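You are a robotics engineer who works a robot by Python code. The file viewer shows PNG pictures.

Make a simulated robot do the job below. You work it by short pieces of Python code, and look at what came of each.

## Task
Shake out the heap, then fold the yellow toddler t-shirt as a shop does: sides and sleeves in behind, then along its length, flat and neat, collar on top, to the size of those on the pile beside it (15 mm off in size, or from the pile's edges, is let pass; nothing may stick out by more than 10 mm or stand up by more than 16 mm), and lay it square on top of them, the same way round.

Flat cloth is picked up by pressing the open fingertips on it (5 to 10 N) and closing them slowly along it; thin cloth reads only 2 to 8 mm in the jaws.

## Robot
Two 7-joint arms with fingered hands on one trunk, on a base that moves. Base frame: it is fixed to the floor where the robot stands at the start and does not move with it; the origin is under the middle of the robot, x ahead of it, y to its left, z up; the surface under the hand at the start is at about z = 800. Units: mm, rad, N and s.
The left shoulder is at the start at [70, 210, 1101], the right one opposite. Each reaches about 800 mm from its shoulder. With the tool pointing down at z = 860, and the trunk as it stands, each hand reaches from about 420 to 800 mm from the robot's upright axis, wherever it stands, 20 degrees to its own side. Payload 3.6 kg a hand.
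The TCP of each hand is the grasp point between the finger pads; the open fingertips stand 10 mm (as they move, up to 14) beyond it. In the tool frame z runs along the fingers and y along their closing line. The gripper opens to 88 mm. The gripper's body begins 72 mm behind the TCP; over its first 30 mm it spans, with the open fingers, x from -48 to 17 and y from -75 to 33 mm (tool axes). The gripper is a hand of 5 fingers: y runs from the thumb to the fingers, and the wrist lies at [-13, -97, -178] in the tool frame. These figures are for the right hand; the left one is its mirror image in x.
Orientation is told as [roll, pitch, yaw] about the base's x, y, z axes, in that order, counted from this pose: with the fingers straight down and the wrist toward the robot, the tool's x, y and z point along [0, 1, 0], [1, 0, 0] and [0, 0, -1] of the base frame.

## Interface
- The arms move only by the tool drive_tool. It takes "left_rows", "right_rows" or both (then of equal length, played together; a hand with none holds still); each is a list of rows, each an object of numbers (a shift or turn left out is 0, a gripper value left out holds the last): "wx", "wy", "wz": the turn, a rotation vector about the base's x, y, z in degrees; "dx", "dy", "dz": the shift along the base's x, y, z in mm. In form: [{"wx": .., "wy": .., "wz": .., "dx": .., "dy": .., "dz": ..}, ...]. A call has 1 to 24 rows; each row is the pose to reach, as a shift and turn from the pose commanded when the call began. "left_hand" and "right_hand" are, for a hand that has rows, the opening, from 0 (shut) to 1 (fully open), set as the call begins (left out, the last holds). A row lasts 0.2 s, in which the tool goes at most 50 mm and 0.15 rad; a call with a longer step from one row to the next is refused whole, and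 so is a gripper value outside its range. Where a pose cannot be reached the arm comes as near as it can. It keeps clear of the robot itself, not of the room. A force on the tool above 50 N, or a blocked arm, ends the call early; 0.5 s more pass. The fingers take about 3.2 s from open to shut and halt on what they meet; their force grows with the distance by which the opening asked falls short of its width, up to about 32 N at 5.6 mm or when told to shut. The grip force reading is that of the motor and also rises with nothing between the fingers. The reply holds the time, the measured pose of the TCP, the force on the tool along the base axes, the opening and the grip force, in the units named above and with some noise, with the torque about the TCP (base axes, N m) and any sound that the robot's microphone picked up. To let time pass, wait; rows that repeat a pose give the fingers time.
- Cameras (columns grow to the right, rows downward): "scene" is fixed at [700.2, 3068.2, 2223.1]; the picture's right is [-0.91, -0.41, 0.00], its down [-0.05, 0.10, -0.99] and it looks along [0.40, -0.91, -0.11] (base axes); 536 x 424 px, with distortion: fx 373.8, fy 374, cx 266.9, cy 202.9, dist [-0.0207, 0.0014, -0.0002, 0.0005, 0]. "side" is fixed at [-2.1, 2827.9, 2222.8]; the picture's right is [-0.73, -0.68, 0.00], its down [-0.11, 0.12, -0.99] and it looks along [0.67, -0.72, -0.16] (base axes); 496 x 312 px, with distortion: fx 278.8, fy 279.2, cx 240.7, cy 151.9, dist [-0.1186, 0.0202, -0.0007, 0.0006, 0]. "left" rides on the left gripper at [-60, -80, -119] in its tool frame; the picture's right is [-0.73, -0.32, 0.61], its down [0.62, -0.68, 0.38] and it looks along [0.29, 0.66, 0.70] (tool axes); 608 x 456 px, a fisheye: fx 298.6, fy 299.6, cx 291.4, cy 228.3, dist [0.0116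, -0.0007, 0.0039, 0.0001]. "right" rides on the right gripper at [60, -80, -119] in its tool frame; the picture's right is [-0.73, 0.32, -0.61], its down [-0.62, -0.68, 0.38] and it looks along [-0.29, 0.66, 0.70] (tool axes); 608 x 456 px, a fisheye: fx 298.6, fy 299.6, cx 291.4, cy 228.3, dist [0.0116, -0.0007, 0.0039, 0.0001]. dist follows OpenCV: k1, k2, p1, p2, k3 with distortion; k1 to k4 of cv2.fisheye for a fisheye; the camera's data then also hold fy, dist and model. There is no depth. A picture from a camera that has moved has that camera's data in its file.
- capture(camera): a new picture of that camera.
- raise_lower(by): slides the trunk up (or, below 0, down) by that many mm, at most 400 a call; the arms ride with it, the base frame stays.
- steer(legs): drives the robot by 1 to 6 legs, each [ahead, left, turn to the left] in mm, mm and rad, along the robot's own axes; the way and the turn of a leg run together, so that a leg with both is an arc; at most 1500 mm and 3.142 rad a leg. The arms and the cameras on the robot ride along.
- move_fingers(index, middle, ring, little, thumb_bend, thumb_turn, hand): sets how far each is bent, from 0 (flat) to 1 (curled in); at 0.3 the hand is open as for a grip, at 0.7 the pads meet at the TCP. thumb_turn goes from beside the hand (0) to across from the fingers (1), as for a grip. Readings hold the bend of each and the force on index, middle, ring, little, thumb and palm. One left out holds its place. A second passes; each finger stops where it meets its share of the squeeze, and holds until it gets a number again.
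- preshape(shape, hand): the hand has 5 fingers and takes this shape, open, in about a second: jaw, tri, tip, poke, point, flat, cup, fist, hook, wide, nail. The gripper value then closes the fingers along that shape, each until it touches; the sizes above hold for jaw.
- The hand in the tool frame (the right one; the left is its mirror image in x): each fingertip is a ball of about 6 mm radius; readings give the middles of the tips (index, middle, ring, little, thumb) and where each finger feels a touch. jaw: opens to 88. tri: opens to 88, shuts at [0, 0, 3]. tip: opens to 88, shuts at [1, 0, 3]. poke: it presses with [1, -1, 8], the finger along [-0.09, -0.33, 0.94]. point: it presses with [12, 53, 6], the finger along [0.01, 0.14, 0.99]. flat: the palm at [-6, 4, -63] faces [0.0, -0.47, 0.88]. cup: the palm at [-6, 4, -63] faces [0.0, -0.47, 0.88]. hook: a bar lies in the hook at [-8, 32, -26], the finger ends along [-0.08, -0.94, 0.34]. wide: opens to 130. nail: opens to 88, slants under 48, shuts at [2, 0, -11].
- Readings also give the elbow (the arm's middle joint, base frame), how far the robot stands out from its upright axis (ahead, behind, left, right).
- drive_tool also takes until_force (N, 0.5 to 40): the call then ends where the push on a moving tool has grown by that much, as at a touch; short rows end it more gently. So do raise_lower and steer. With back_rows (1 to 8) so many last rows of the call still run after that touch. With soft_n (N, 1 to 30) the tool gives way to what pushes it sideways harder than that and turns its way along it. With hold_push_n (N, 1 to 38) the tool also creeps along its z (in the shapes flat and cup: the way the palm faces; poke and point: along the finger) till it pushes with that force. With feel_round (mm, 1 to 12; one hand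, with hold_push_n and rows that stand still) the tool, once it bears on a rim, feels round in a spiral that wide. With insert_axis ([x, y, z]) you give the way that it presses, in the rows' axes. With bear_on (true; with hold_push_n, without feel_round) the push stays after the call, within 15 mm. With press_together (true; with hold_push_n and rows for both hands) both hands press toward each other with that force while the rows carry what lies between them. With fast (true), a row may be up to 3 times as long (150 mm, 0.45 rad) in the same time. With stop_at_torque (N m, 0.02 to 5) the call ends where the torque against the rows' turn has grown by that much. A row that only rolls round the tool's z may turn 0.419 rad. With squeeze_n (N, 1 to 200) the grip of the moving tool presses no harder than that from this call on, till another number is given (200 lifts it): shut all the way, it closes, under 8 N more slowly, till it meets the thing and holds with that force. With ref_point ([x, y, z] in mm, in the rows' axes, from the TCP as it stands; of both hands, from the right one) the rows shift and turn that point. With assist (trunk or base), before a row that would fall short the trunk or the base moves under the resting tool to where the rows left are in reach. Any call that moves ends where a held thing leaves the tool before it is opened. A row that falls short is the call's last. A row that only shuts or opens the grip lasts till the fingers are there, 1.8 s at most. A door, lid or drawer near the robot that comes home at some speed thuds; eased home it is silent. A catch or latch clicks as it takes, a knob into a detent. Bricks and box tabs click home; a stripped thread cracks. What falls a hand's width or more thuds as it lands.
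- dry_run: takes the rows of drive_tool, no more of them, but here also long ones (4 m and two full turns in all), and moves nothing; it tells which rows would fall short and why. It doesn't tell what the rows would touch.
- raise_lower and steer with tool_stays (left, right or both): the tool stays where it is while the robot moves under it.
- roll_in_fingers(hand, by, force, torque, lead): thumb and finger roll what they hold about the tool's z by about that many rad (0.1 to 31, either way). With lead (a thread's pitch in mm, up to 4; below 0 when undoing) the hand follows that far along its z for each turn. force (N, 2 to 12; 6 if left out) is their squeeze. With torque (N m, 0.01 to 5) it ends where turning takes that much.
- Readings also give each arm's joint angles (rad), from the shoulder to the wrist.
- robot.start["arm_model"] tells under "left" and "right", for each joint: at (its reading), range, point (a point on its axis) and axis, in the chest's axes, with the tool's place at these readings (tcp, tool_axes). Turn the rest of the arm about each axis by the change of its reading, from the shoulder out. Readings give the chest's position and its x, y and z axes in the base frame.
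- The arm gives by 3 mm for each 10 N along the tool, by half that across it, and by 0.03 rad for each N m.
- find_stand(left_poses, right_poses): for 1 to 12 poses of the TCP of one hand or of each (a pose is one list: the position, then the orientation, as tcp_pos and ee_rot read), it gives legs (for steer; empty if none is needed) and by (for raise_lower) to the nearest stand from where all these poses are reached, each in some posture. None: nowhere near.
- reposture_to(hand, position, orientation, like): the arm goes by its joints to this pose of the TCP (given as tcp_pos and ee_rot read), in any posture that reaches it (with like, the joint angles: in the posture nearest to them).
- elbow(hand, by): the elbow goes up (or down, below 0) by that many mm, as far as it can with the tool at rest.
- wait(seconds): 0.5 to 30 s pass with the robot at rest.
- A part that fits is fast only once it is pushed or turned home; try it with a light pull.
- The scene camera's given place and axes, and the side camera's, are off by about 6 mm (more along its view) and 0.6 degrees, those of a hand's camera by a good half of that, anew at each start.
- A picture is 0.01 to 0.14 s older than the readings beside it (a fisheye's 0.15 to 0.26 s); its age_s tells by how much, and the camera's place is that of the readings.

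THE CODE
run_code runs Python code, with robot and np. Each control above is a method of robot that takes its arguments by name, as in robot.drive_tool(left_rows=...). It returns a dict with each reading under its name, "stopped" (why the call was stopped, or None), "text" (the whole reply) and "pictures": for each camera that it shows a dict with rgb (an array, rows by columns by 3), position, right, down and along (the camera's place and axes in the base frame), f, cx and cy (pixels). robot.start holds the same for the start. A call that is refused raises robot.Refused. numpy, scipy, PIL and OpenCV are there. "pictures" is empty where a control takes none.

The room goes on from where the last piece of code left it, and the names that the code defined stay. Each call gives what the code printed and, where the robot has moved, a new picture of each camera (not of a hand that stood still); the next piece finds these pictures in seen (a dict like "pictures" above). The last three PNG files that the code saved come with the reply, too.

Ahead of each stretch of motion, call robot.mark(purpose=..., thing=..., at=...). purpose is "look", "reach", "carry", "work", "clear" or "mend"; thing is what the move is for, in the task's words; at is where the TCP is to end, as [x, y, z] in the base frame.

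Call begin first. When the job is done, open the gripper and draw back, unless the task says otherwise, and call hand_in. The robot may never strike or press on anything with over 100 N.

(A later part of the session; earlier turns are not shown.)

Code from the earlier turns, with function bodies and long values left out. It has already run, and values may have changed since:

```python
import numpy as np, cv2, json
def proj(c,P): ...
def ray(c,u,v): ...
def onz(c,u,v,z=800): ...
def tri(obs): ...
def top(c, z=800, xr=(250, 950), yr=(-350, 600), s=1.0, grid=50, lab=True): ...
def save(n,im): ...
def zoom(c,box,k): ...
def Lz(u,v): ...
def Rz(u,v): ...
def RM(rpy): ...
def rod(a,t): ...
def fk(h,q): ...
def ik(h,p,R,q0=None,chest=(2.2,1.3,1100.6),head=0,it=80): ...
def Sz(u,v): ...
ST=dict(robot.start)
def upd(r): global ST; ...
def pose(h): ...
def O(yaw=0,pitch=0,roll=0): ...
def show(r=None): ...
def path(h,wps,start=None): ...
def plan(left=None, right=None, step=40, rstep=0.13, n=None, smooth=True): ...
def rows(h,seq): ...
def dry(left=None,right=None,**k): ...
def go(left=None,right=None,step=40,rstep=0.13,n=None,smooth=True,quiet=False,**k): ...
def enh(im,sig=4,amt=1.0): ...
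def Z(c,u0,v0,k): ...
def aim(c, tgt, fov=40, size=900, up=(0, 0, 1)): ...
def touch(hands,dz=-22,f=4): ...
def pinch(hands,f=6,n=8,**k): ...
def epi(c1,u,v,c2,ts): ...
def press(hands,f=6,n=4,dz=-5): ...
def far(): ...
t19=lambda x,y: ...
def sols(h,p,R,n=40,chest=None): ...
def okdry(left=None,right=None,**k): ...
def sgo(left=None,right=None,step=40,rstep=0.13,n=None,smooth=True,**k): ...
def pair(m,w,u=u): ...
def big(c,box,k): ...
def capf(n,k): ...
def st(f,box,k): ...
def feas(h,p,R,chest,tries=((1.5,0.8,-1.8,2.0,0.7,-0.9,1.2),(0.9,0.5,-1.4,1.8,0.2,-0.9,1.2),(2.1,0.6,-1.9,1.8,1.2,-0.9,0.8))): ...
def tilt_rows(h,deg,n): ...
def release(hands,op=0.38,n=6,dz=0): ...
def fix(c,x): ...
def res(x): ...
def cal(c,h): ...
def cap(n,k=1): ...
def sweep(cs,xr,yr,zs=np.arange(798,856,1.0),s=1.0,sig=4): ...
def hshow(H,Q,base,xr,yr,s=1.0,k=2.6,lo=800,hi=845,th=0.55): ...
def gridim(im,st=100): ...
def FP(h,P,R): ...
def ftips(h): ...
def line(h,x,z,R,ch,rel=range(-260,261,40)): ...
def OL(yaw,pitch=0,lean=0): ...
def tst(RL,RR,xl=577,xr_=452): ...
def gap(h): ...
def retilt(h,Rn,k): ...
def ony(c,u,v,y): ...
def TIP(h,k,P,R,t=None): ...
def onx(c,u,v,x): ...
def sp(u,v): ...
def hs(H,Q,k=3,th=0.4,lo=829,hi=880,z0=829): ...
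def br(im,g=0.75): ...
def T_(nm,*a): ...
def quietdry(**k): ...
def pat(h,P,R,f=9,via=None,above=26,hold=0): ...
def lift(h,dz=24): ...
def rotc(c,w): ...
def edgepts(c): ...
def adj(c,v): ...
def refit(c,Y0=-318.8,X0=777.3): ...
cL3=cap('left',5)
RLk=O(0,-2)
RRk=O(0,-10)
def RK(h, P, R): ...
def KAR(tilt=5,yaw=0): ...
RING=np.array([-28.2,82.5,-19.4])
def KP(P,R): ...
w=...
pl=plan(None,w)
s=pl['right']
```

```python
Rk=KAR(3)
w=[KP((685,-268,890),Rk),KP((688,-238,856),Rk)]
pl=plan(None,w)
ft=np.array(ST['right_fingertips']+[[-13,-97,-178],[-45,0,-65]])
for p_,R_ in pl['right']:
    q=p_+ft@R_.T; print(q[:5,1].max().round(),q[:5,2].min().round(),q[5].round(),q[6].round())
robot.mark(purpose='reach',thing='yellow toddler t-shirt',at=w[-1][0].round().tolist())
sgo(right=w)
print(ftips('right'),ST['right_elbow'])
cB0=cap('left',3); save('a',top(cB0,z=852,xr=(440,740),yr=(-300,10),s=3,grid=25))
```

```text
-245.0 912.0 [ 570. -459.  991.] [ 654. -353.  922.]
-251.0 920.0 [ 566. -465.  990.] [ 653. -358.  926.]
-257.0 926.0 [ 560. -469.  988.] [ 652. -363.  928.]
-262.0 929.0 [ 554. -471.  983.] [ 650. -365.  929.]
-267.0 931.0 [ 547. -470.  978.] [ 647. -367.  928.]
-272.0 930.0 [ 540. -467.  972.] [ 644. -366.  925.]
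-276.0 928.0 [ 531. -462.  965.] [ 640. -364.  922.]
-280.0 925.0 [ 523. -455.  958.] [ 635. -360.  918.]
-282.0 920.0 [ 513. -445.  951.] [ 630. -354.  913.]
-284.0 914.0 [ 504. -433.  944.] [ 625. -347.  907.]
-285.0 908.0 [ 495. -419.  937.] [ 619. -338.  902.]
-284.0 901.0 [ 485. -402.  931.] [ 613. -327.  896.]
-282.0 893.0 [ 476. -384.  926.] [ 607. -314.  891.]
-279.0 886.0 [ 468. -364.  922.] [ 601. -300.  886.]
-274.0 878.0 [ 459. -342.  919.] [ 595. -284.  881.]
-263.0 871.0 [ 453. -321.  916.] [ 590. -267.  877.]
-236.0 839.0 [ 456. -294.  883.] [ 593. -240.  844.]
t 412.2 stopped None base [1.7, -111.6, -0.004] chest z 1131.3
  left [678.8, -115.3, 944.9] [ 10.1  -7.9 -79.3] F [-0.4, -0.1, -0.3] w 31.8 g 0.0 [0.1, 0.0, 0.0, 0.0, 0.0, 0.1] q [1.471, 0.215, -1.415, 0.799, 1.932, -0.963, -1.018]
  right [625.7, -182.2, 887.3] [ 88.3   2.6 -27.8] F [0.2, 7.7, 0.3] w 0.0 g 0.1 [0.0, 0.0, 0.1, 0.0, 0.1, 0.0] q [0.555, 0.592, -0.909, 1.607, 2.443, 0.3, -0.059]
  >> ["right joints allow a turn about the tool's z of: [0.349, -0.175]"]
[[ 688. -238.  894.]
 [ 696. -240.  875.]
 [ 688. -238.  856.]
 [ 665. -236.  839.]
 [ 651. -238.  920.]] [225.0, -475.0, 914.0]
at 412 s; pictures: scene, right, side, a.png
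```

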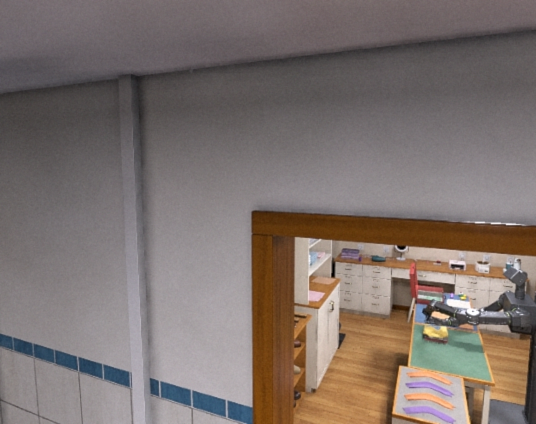

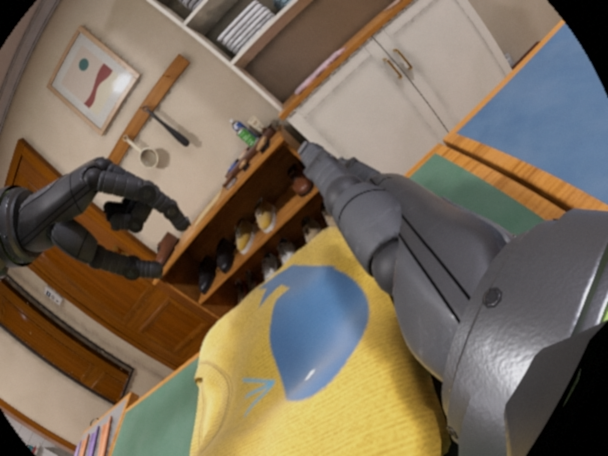

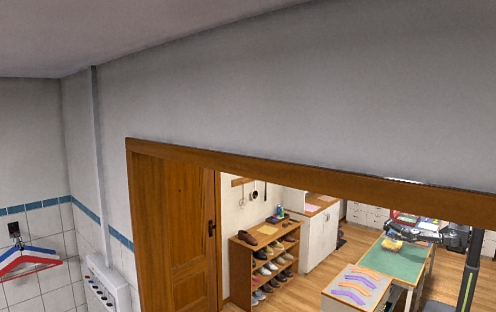

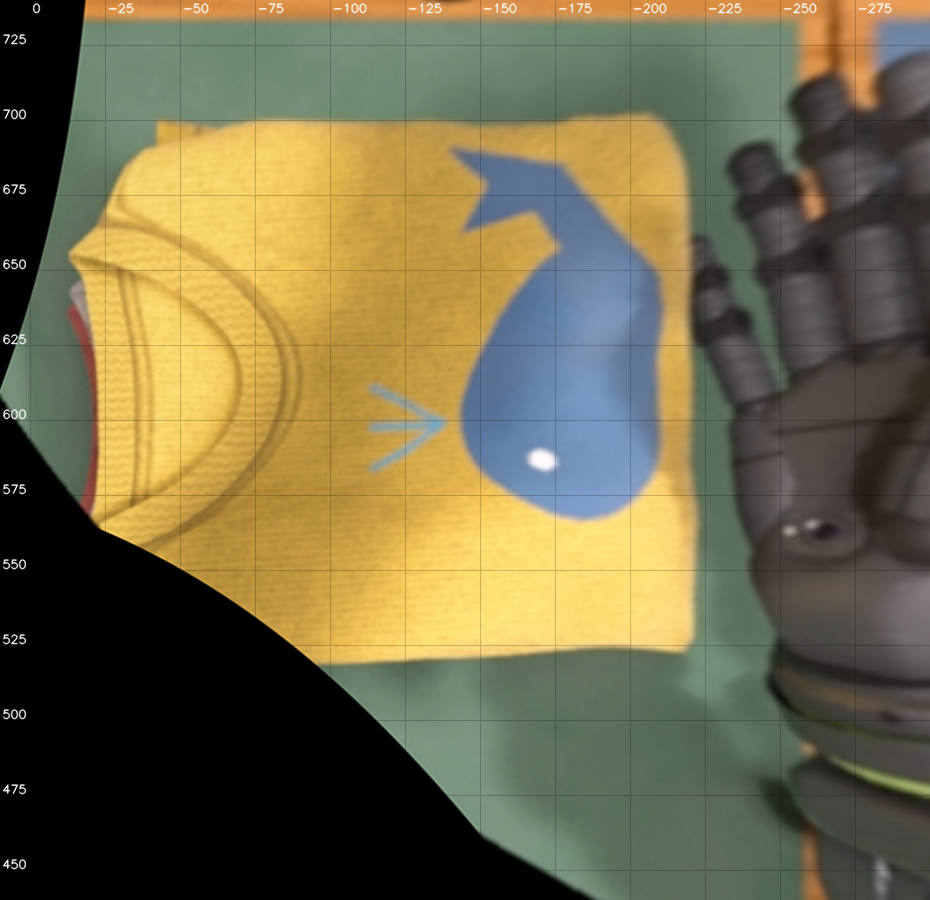

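```python
upd(robot.wait(seconds=0.5)); show(); print(ST['right_moment'])
cB0=cap('left',3); save('a',top(cB0,z=852,xr=(440,740),yr=(-300,10),s=3,grid=25))
save('b',cB0['rgb'])
save('c',big(cap('scene',8),(405,290,536,372),7))
```

```text
t 412.7 stopped None base [1.7, -111.6, -0.002] chest z 1131.3
  left [678.9, -115.2, 944.8] [ 10.1  -8.  -79.3] F [-0.3, 0.2, -0.2] w 31.8 g 0.0 [0.1, 0.0, 0.0, 0.0, 0.0, 0.0] q [1.471, 0.213, -1.415, 0.799, 1.932, -0.963, -1.018]
  right [625.9, -182.0, 887.4] [ 88.3   2.6 -27.8] F [0.3, 7.6, 0.3] w 0.0 g 0.0 [0.0, 0.0, 0.0, 0.0, 0.0, 0.0] q [0.557, 0.593, -0.911, 1.609, 2.445, 0.3, -0.061]
[-0.01, 0.0, -0.78]
at 413 s; pictures: scene, side, a.png, b.png, c.png
```

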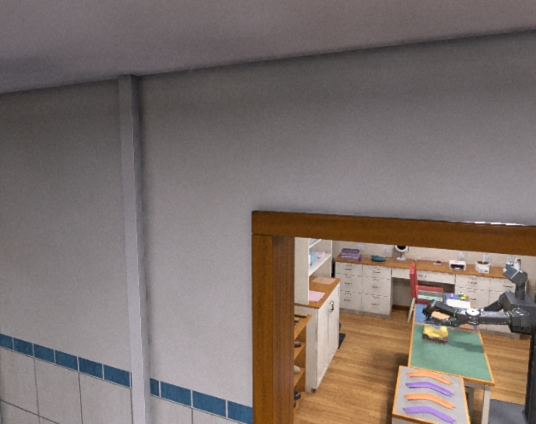

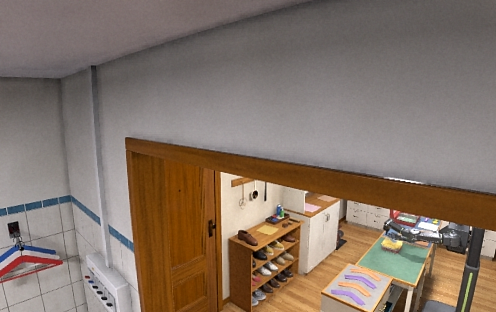

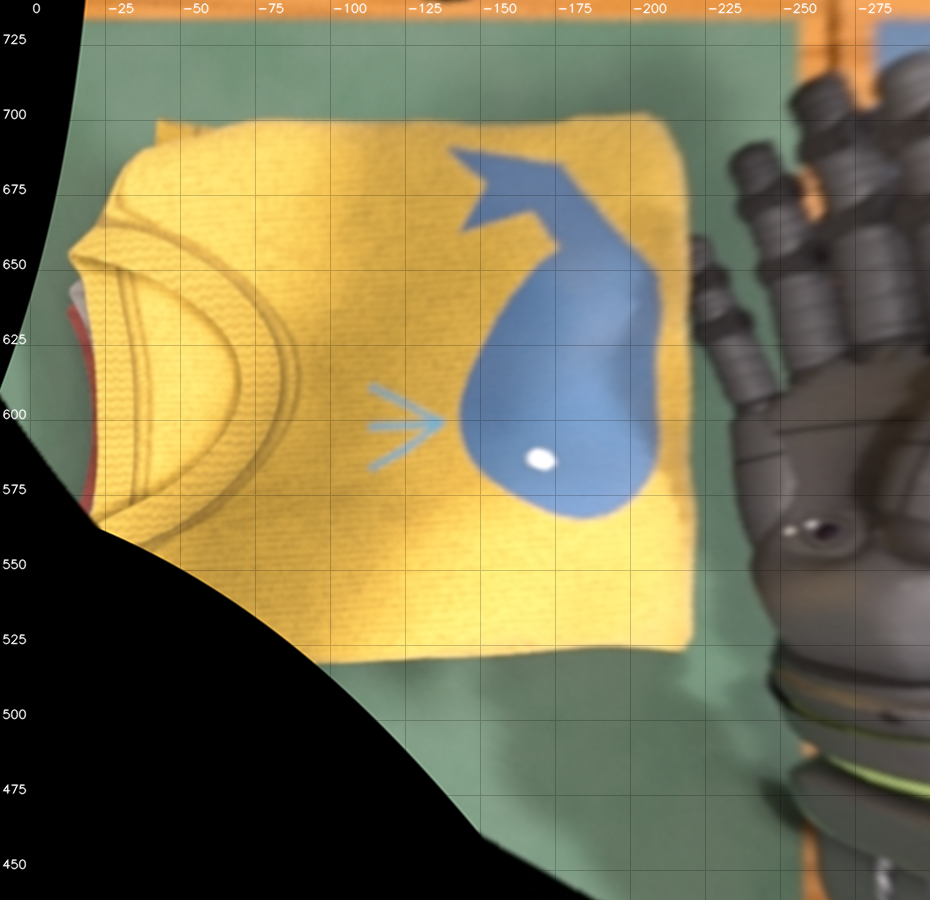

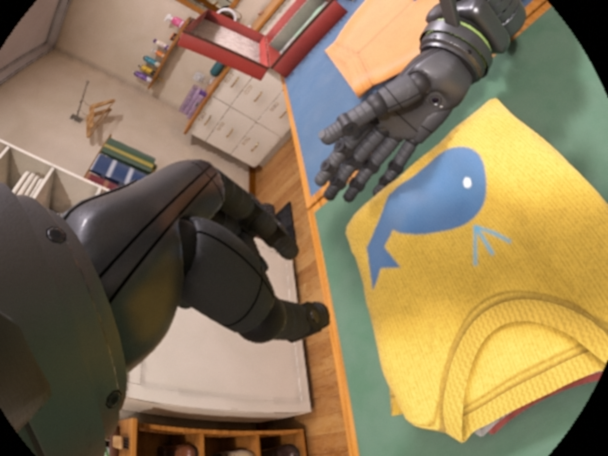

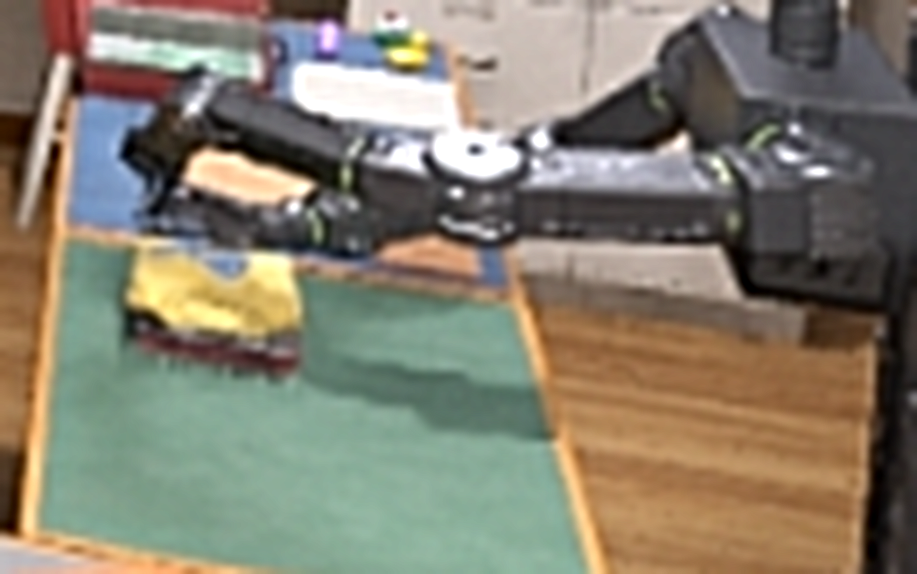

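```python
Rk=KAR(3,-2)
w=[KP((688,-217.5,855),Rk)]
robot.mark(purpose='work',thing='yellow toddler t-shirt',at=w[-1][0].round().tolist())
go(right=w,step=4,until_force=5)
print(ftips('right'))
cB1=cap('left',3); save('a',top(cB1,z=852,xr=(440,740),yr=(-300,10),s=3,grid=25))
```

```text
t 414.5 stopped None base [1.7, -111.6, -0.004] chest z 1131.3
  left [679.0, -115.0, 944.7] [ 10.1  -8.  -79.3] F [0.1, 0.2, -0.3] w 31.8 g 0.0 [0.0, 0.0, 0.0, 0.1, 0.2, 0.0] q [1.471, 0.213, -1.415, 0.799, 1.932, -0.963, -1.018]
  right [627.8, -159.7, 886.4] [ 88.2   2.8 -30. ] F [0.3, 7.3, 0.1] w 0.0 g 0.1 [0.0, 0.0, 0.1, 0.0, 0.0, 0.0] q [0.571, 0.534, -0.944, 1.602, 2.449, 0.393, -0.089]
  >> ["right joints allow a turn about the tool's z of: [0.349, -0.175]"]
[[ 688. -218.  893.]
 [ 696. -220.  873.]
 [ 688. -218.  855.]
 [ 665. -215.  838.]
 [ 651. -217.  919.]]
at 415 s; pictures: scene, right, side, a.png
```

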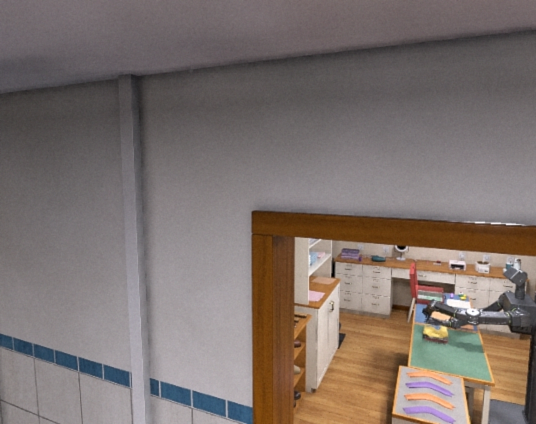

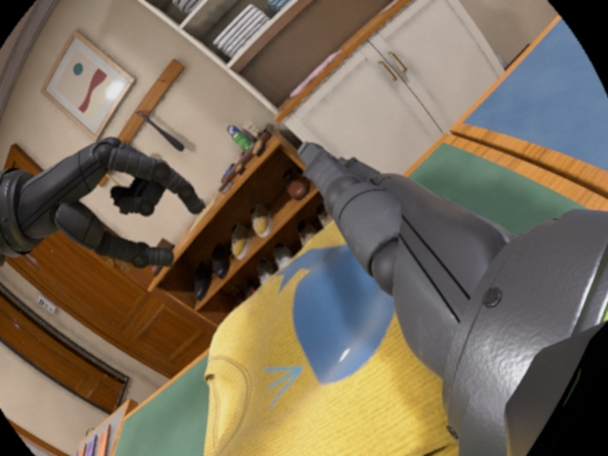

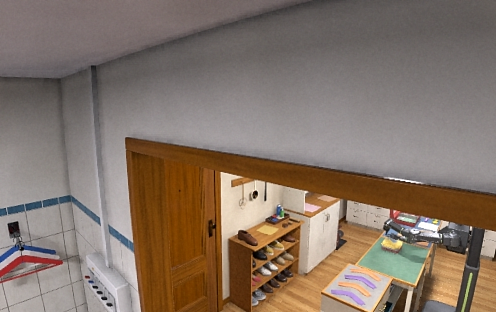

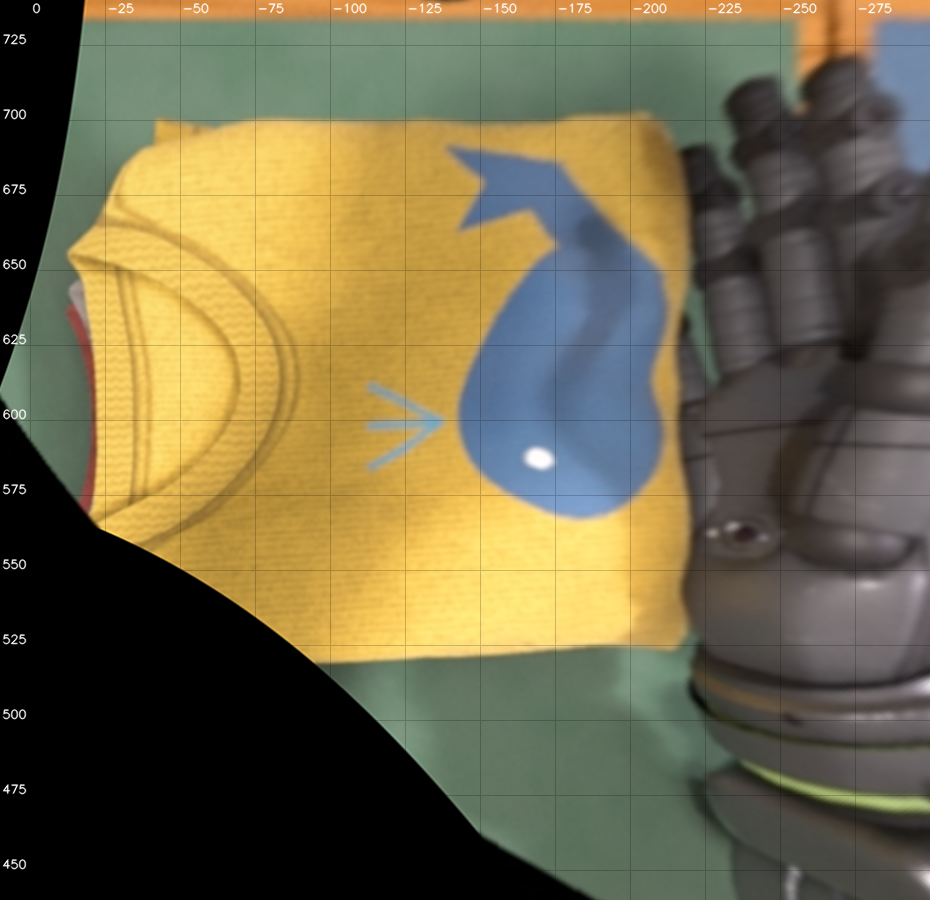

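```python
w=[KP((688,-210.5,855),Rk)]
robot.mark(purpose='work',thing='yellow toddler t-shirt',at=w[-1][0].round().tolist())
go(right=w,step=2.5,until_force=5)
print(ftips('right'),ST['right_finger forces'])
cB1=cap('left',3); save('a',top(cB1,z=852,xr=(440,740),yr=(-300,10),s=3,grid=25))
```

```text
t 415.7 stopped None base [1.7, -111.6, -0.004] chest z 1131.3
  left [678.9, -115.2, 944.8] [ 10.1  -8.  -79.3] F [-0.3, 0.0, -0.4] w 31.8 g 0.0 [0.0, 0.1, 0.0, 0.0, 0.1, 0.1] q [1.471, 0.213, -1.415, 0.799, 1.932, -0.963, -1.018]
  right [628.0, -153.0, 886.6] [ 88.9   2.9 -30. ] F [0.0, 7.4, 0.4] w 0.0 g 0.1 [0.0, 0.1, 0.0, 0.0, 0.1, 0.1] q [0.567, 0.511, -0.937, 1.593, 2.431, 0.393, -0.082]
  >> ["right joints allow a turn about the tool's z of: [0.349, -0.175]"]
[[ 688. -212.  893.]
 [ 696. -213.  873.]
 [ 688. -211.  855.]
 [ 665. -209.  838.]
 [ 651. -211.  919.]] [0.0, 0.1, 0.0, 0.0, 0.1, 0.1]
at 416 s; pictures: scene, right, side, a.png
```

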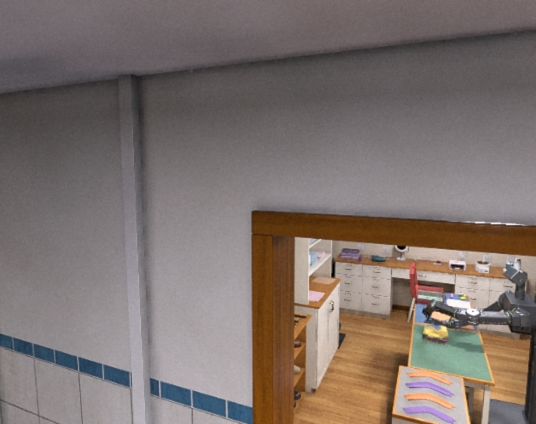

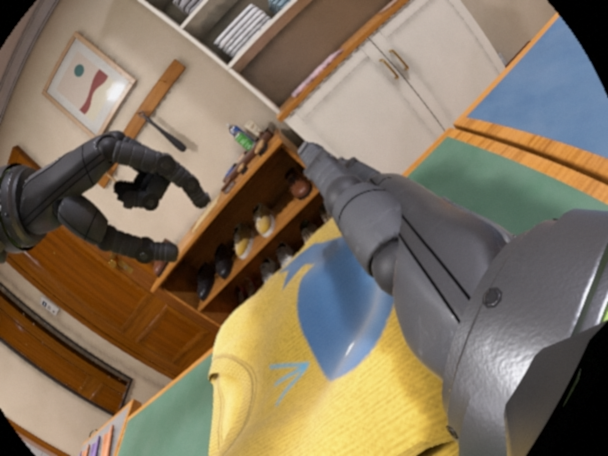

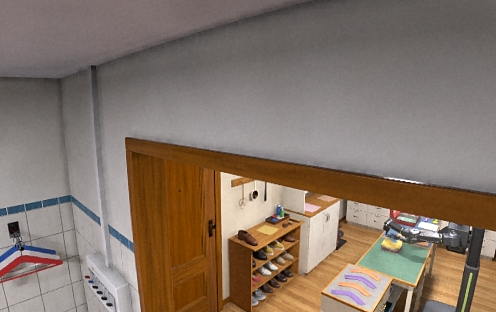

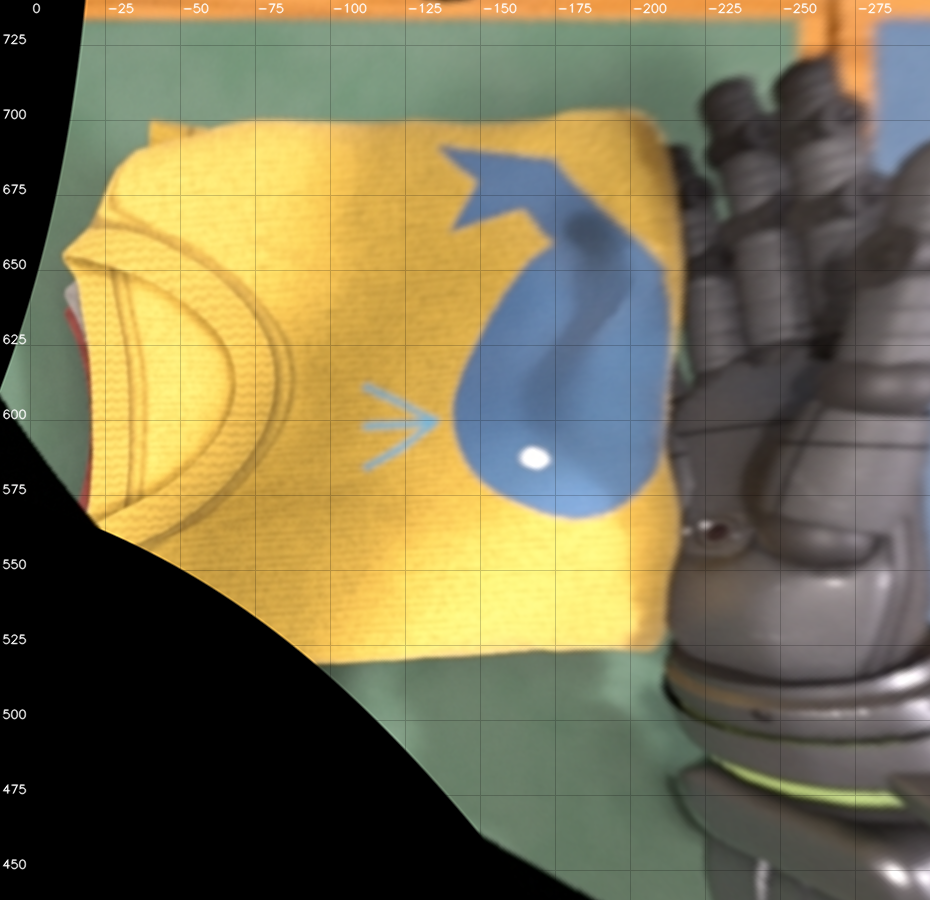

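```python
a=top(cB0,z=840,xr=(600,720),yr=(-70,5),s=6,grid=10); b=top(cB1,z=840,xr=(600,720),yr=(-70,5),s=6,grid=10); c=top(cL3,z=840,xr=(600,720),yr=(-70,5),s=6,grid=10)
save('a',np.hstack([c,a,b]))
for n,c in [('L3',cL3),('B0',cB0),('B1',cB1)]:
    e=edgepts(c); print(n,np.median([b for k,a,b in e if k=='y']).round(1),np.median([a for k,a,b in e if k=='x']).round(1),c['position'])
```

```text
L3 -318.0 775.3 [ 583.9  -35.2 1038.2]
B0 -317.6 775.2 [ 583.7  -34.8 1038.2]
B1 -316.9 775.2 [ 583.7  -34.8 1038.2]
at 416 s; pictures: a.png
```

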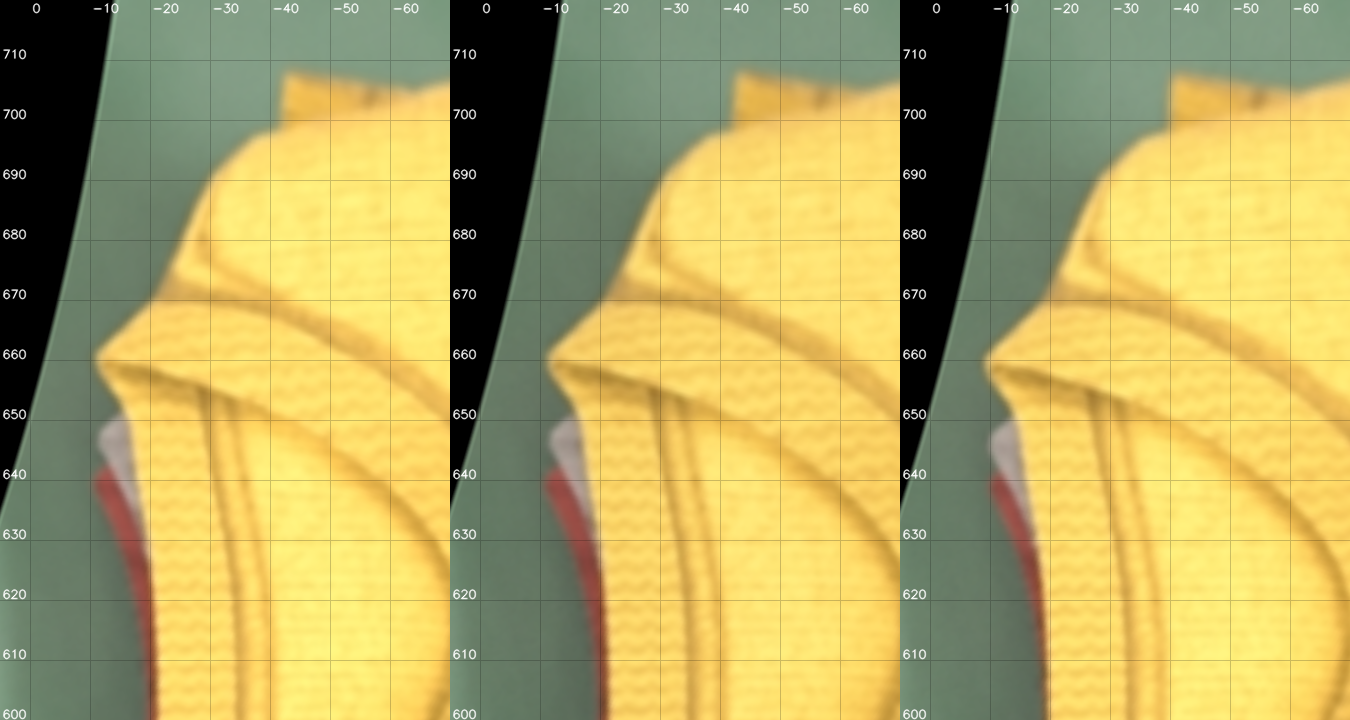

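```python
w=[KP((688,-215,859),Rk),KP((688,-213,863),Rk),KP((688,-205,863),Rk)]
robot.mark(purpose='work',thing='yellow toddler t-shirt',at=w[-1][0].round().tolist())
go(right=w,step=3.5,until_force=5)
print(ftips('right'),ST['right_finger forces'])
cB2=cap('left',3); save('a',top(cB2,z=852,xr=(440,740),yr=(-300,10),s=3,grid=25))
save('b',np.hstack([top(c,z=840,xr=(600,720),yr=(-70,5),s=6,grid=10) for c in (cB0,cB1,cB2)]))
```

```text
t 417.5 stopped None base [1.7, -111.6, -0.004] chest z 1131.3
  left [679.0, -115.0, 944.8] [ 10.1  -8.  -79.3] F [-0.1, -0.1, -0.3] w 31.8 g 0.1 [0.1, 0.1, 0.0, 0.0, 0.1, 0.0] q [1.471, 0.213, -1.415, 0.799, 1.932, -0.963, -1.018]
  right [627.7, -146.1, 894.7] [ 88.6   2.4 -30. ] F [0.4, 7.4, 0.2] w 0.0 g 0.0 [0.0, 0.0, 0.1, 0.0, 0.0, 0.0] q [0.595, 0.513, -0.967, 1.611, 2.466, 0.428, -0.108]
  >> ["right joints allow a turn about the tool's z of: [0.349, -0.175]"]
[[ 688. -205.  902.]
 [ 696. -206.  882.]
 [ 688. -204.  864.]
 [ 666. -205.  847.]
 [ 651. -203.  928.]] [0.0, 0.0, 0.1, 0.0, 0.0, 0.0]
at 418 s; pictures: scene, right, side, a.png, b.png
```

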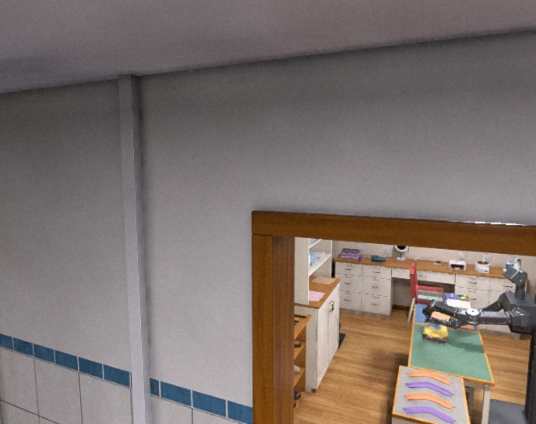

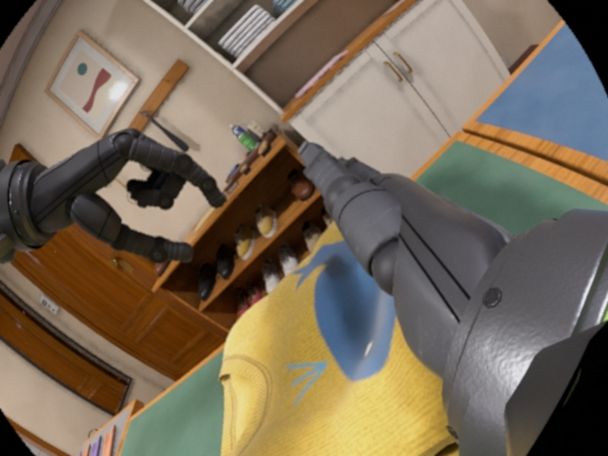

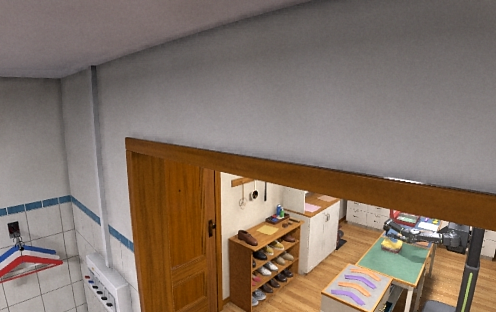

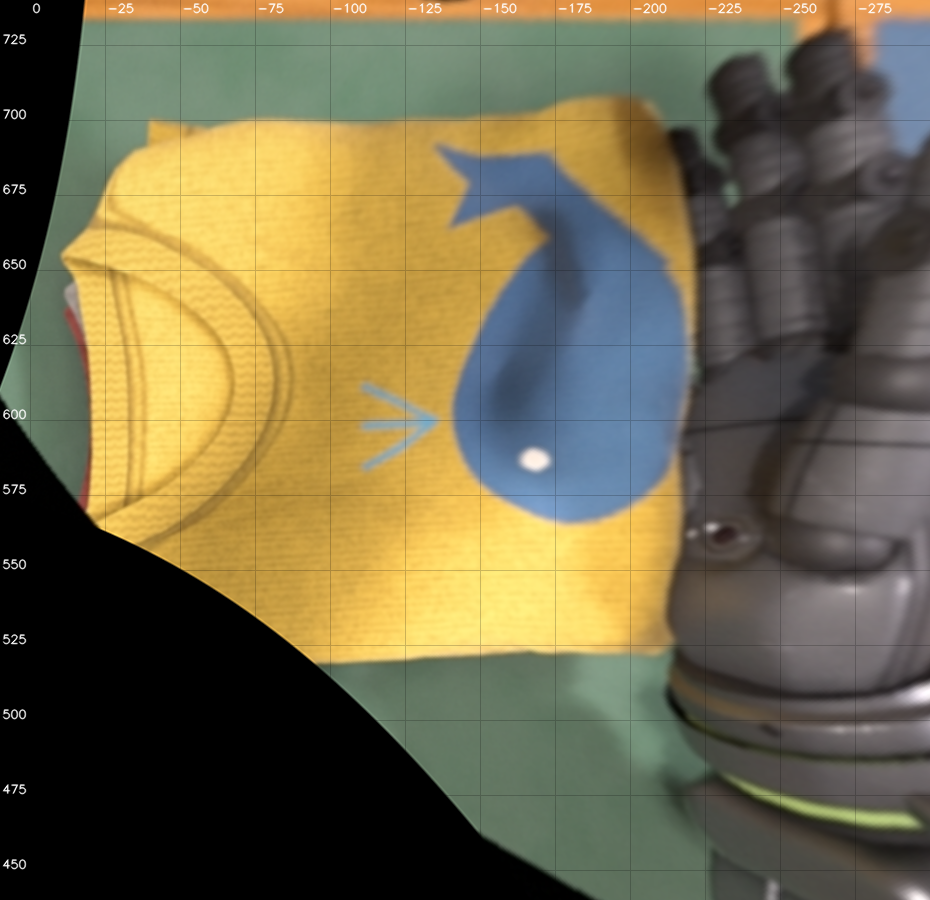

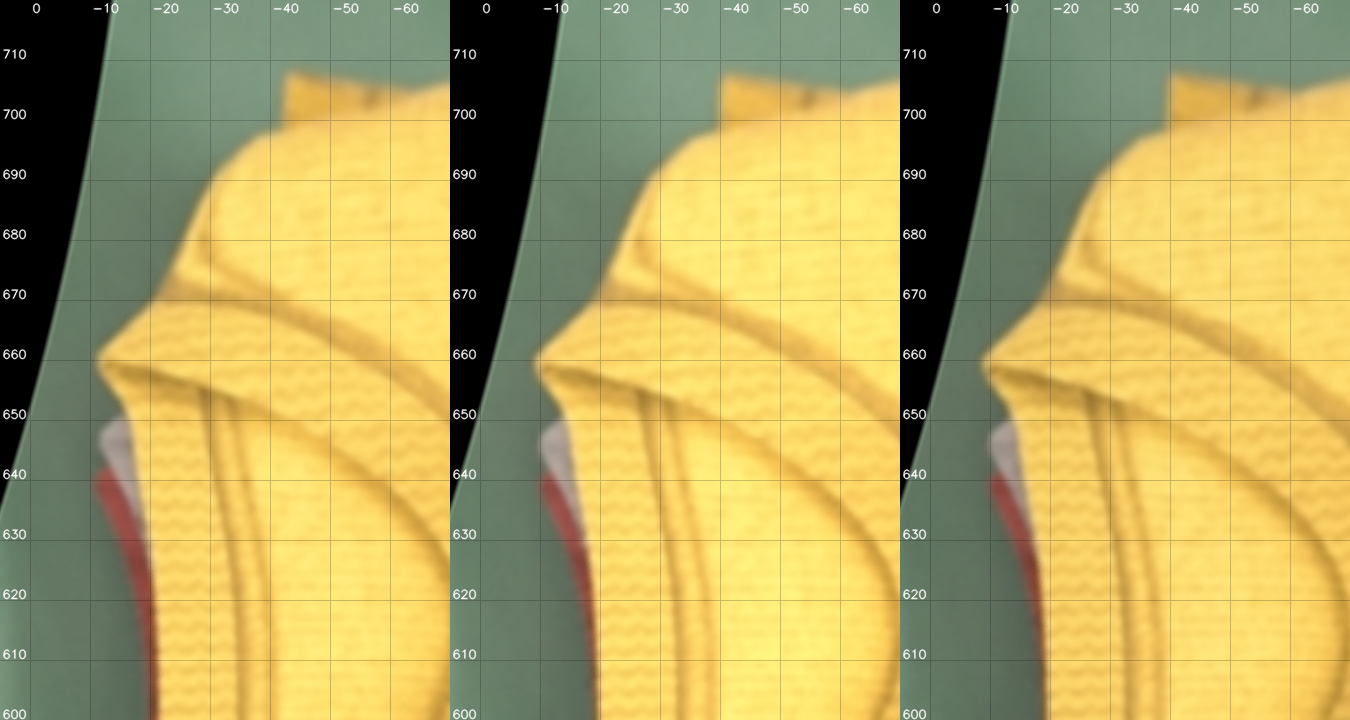

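```python
w=[KP((688,-207,856),Rk)]
robot.mark(purpose='work',thing='yellow toddler t-shirt',at=w[-1][0].round().tolist())
go(right=w,step=3,until_force=4)
print(ftips('right'),ST['right_finger forces'])
cB3=cap('left',3); save('a',top(cB3,z=852,xr=(440,740),yr=(-300,10),s=3,grid=25))
save('b',np.hstack([top(c,z=840,xr=(600,720),yr=(-70,5),s=6,grid=10) for c in (cB0,cB2,cB3)]))
```

```text
t 418.6 stopped None base [1.7, -111.6, -0.004] chest z 1131.3
  left [679.0, -115.0, 944.8] [ 10.1  -8.  -79.3] F [-0.3, 0.1, -0.5] w 31.8 g 0.0 [0.0, 0.1, 0.0, 0.1, 0.1, 0.1] q [1.471, 0.213, -1.415, 0.799, 1.932, -0.963, -1.018]
  right [627.3, -149.1, 888.1] [ 88.6   2.4 -29.9] F [0.5, 8.0, 0.2] w 0.0 g 0.1 [0.1, 0.0, 0.0, 0.1, 0.1, 0.0] q [0.574, 0.508, -0.949, 1.597, 2.435, 0.405, -0.091]
  >> ["right joints allow a turn about the tool's z of: [0.349, -0.175]"]
[[ 687. -208.  895.]
 [ 696. -209.  876.]
 [ 688. -207.  857.]
 [ 665. -210.  839.]
 [ 651. -206.  921.]] [0.1, 0.0, 0.0, 0.1, 0.1, 0.0]
at 419 s; pictures: scene, right, side, a.png, b.png
```

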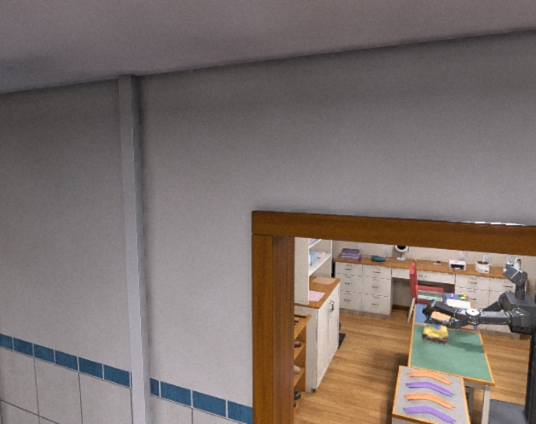

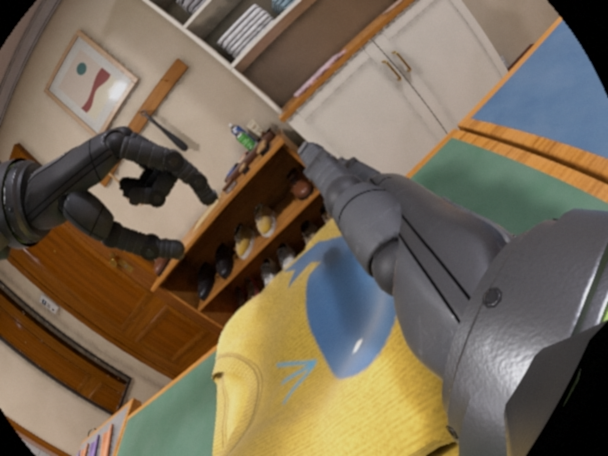

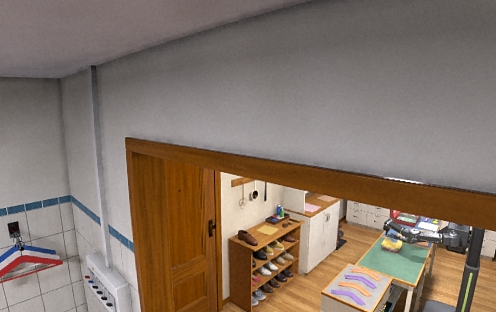

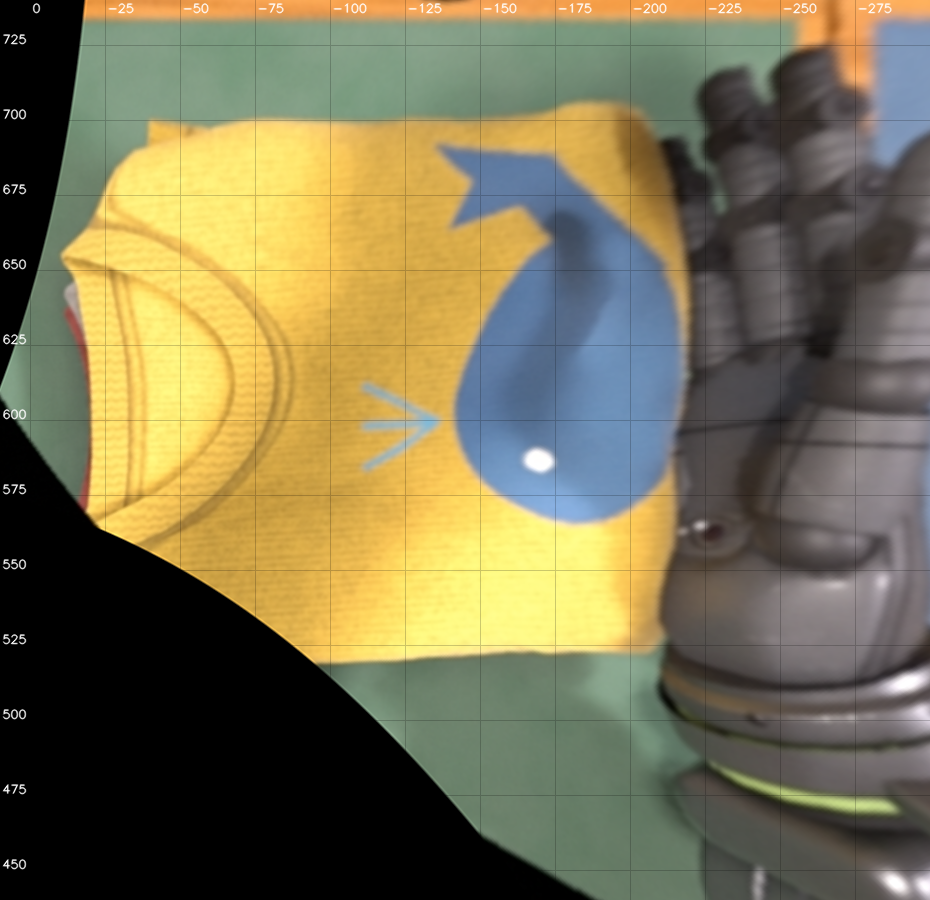

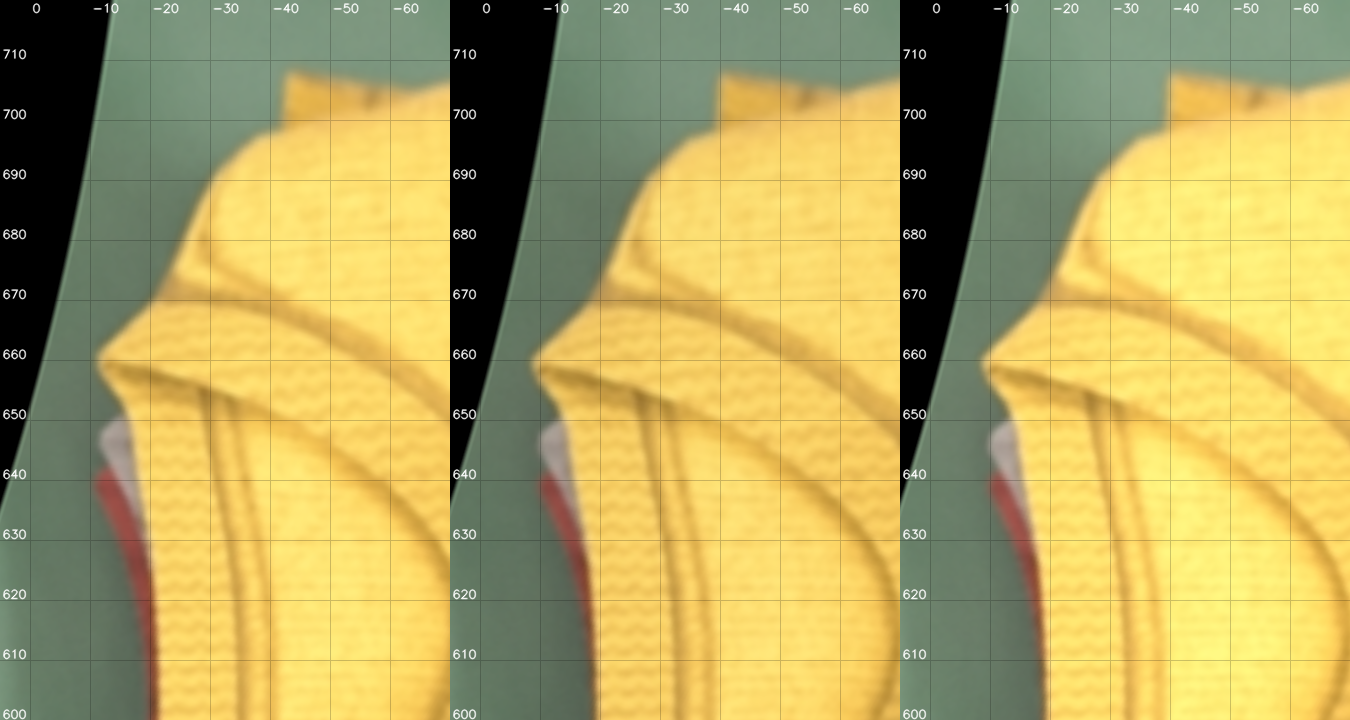

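```python
w=[KP((688,-222,852),Rk),KP((660,-285,862),KAR(6,4))]
robot.mark(purpose='clear',thing='yellow toddler t-shirt',at=w[-1][0].round().tolist())
sgo(right=w,step=16)
cB4=cap('left',3); cR4=cap('right',3); save('a',top(cB4,z=852,xr=(490,730),yr=(-250,10),s=3.5,grid=25))
save('b',np.hstack([top(c,z=840,xr=(600,720),yr=(-70,5),s=6,grid=10) for c in (cB0,cB3,cB4)]))
save('c',enh(aim(cR4,(590,-170,845),75)['rgb'],3,1.0)); print(cR4['position'])
```

```text
t 420.2 stopped None base [1.7, -111.6, -0.002] chest z 1131.3
  left [678.8, -115.4, 944.8] [ 10.1  -7.9 -79.3] F [-0.2, 0.1, -0.4] w 31.8 g 0.1 [0.0, 0.0, 0.0, 0.0, 0.0, 0.1] q [1.471, 0.213, -1.415, 0.798, 1.934, -0.963, -1.019]
  right [596.0, -234.0, 896.3] [ 87.3   5.5 -24.4] F [0.6, 7.5, 0.1] w 0.0 g 0.1 [0.0, 0.0, 0.0, 0.0, 0.0, 0.0] q [0.538, 0.817, -0.922, 1.745, 2.527, 0.225, 0.017]
  >> ["right joints allow a turn about the tool's z of: [0.349, -1.571]"]
[ 477.7 -310.3  973.4]
at 420 s; pictures: scene, right, side, a.png, b.png, c.png
```

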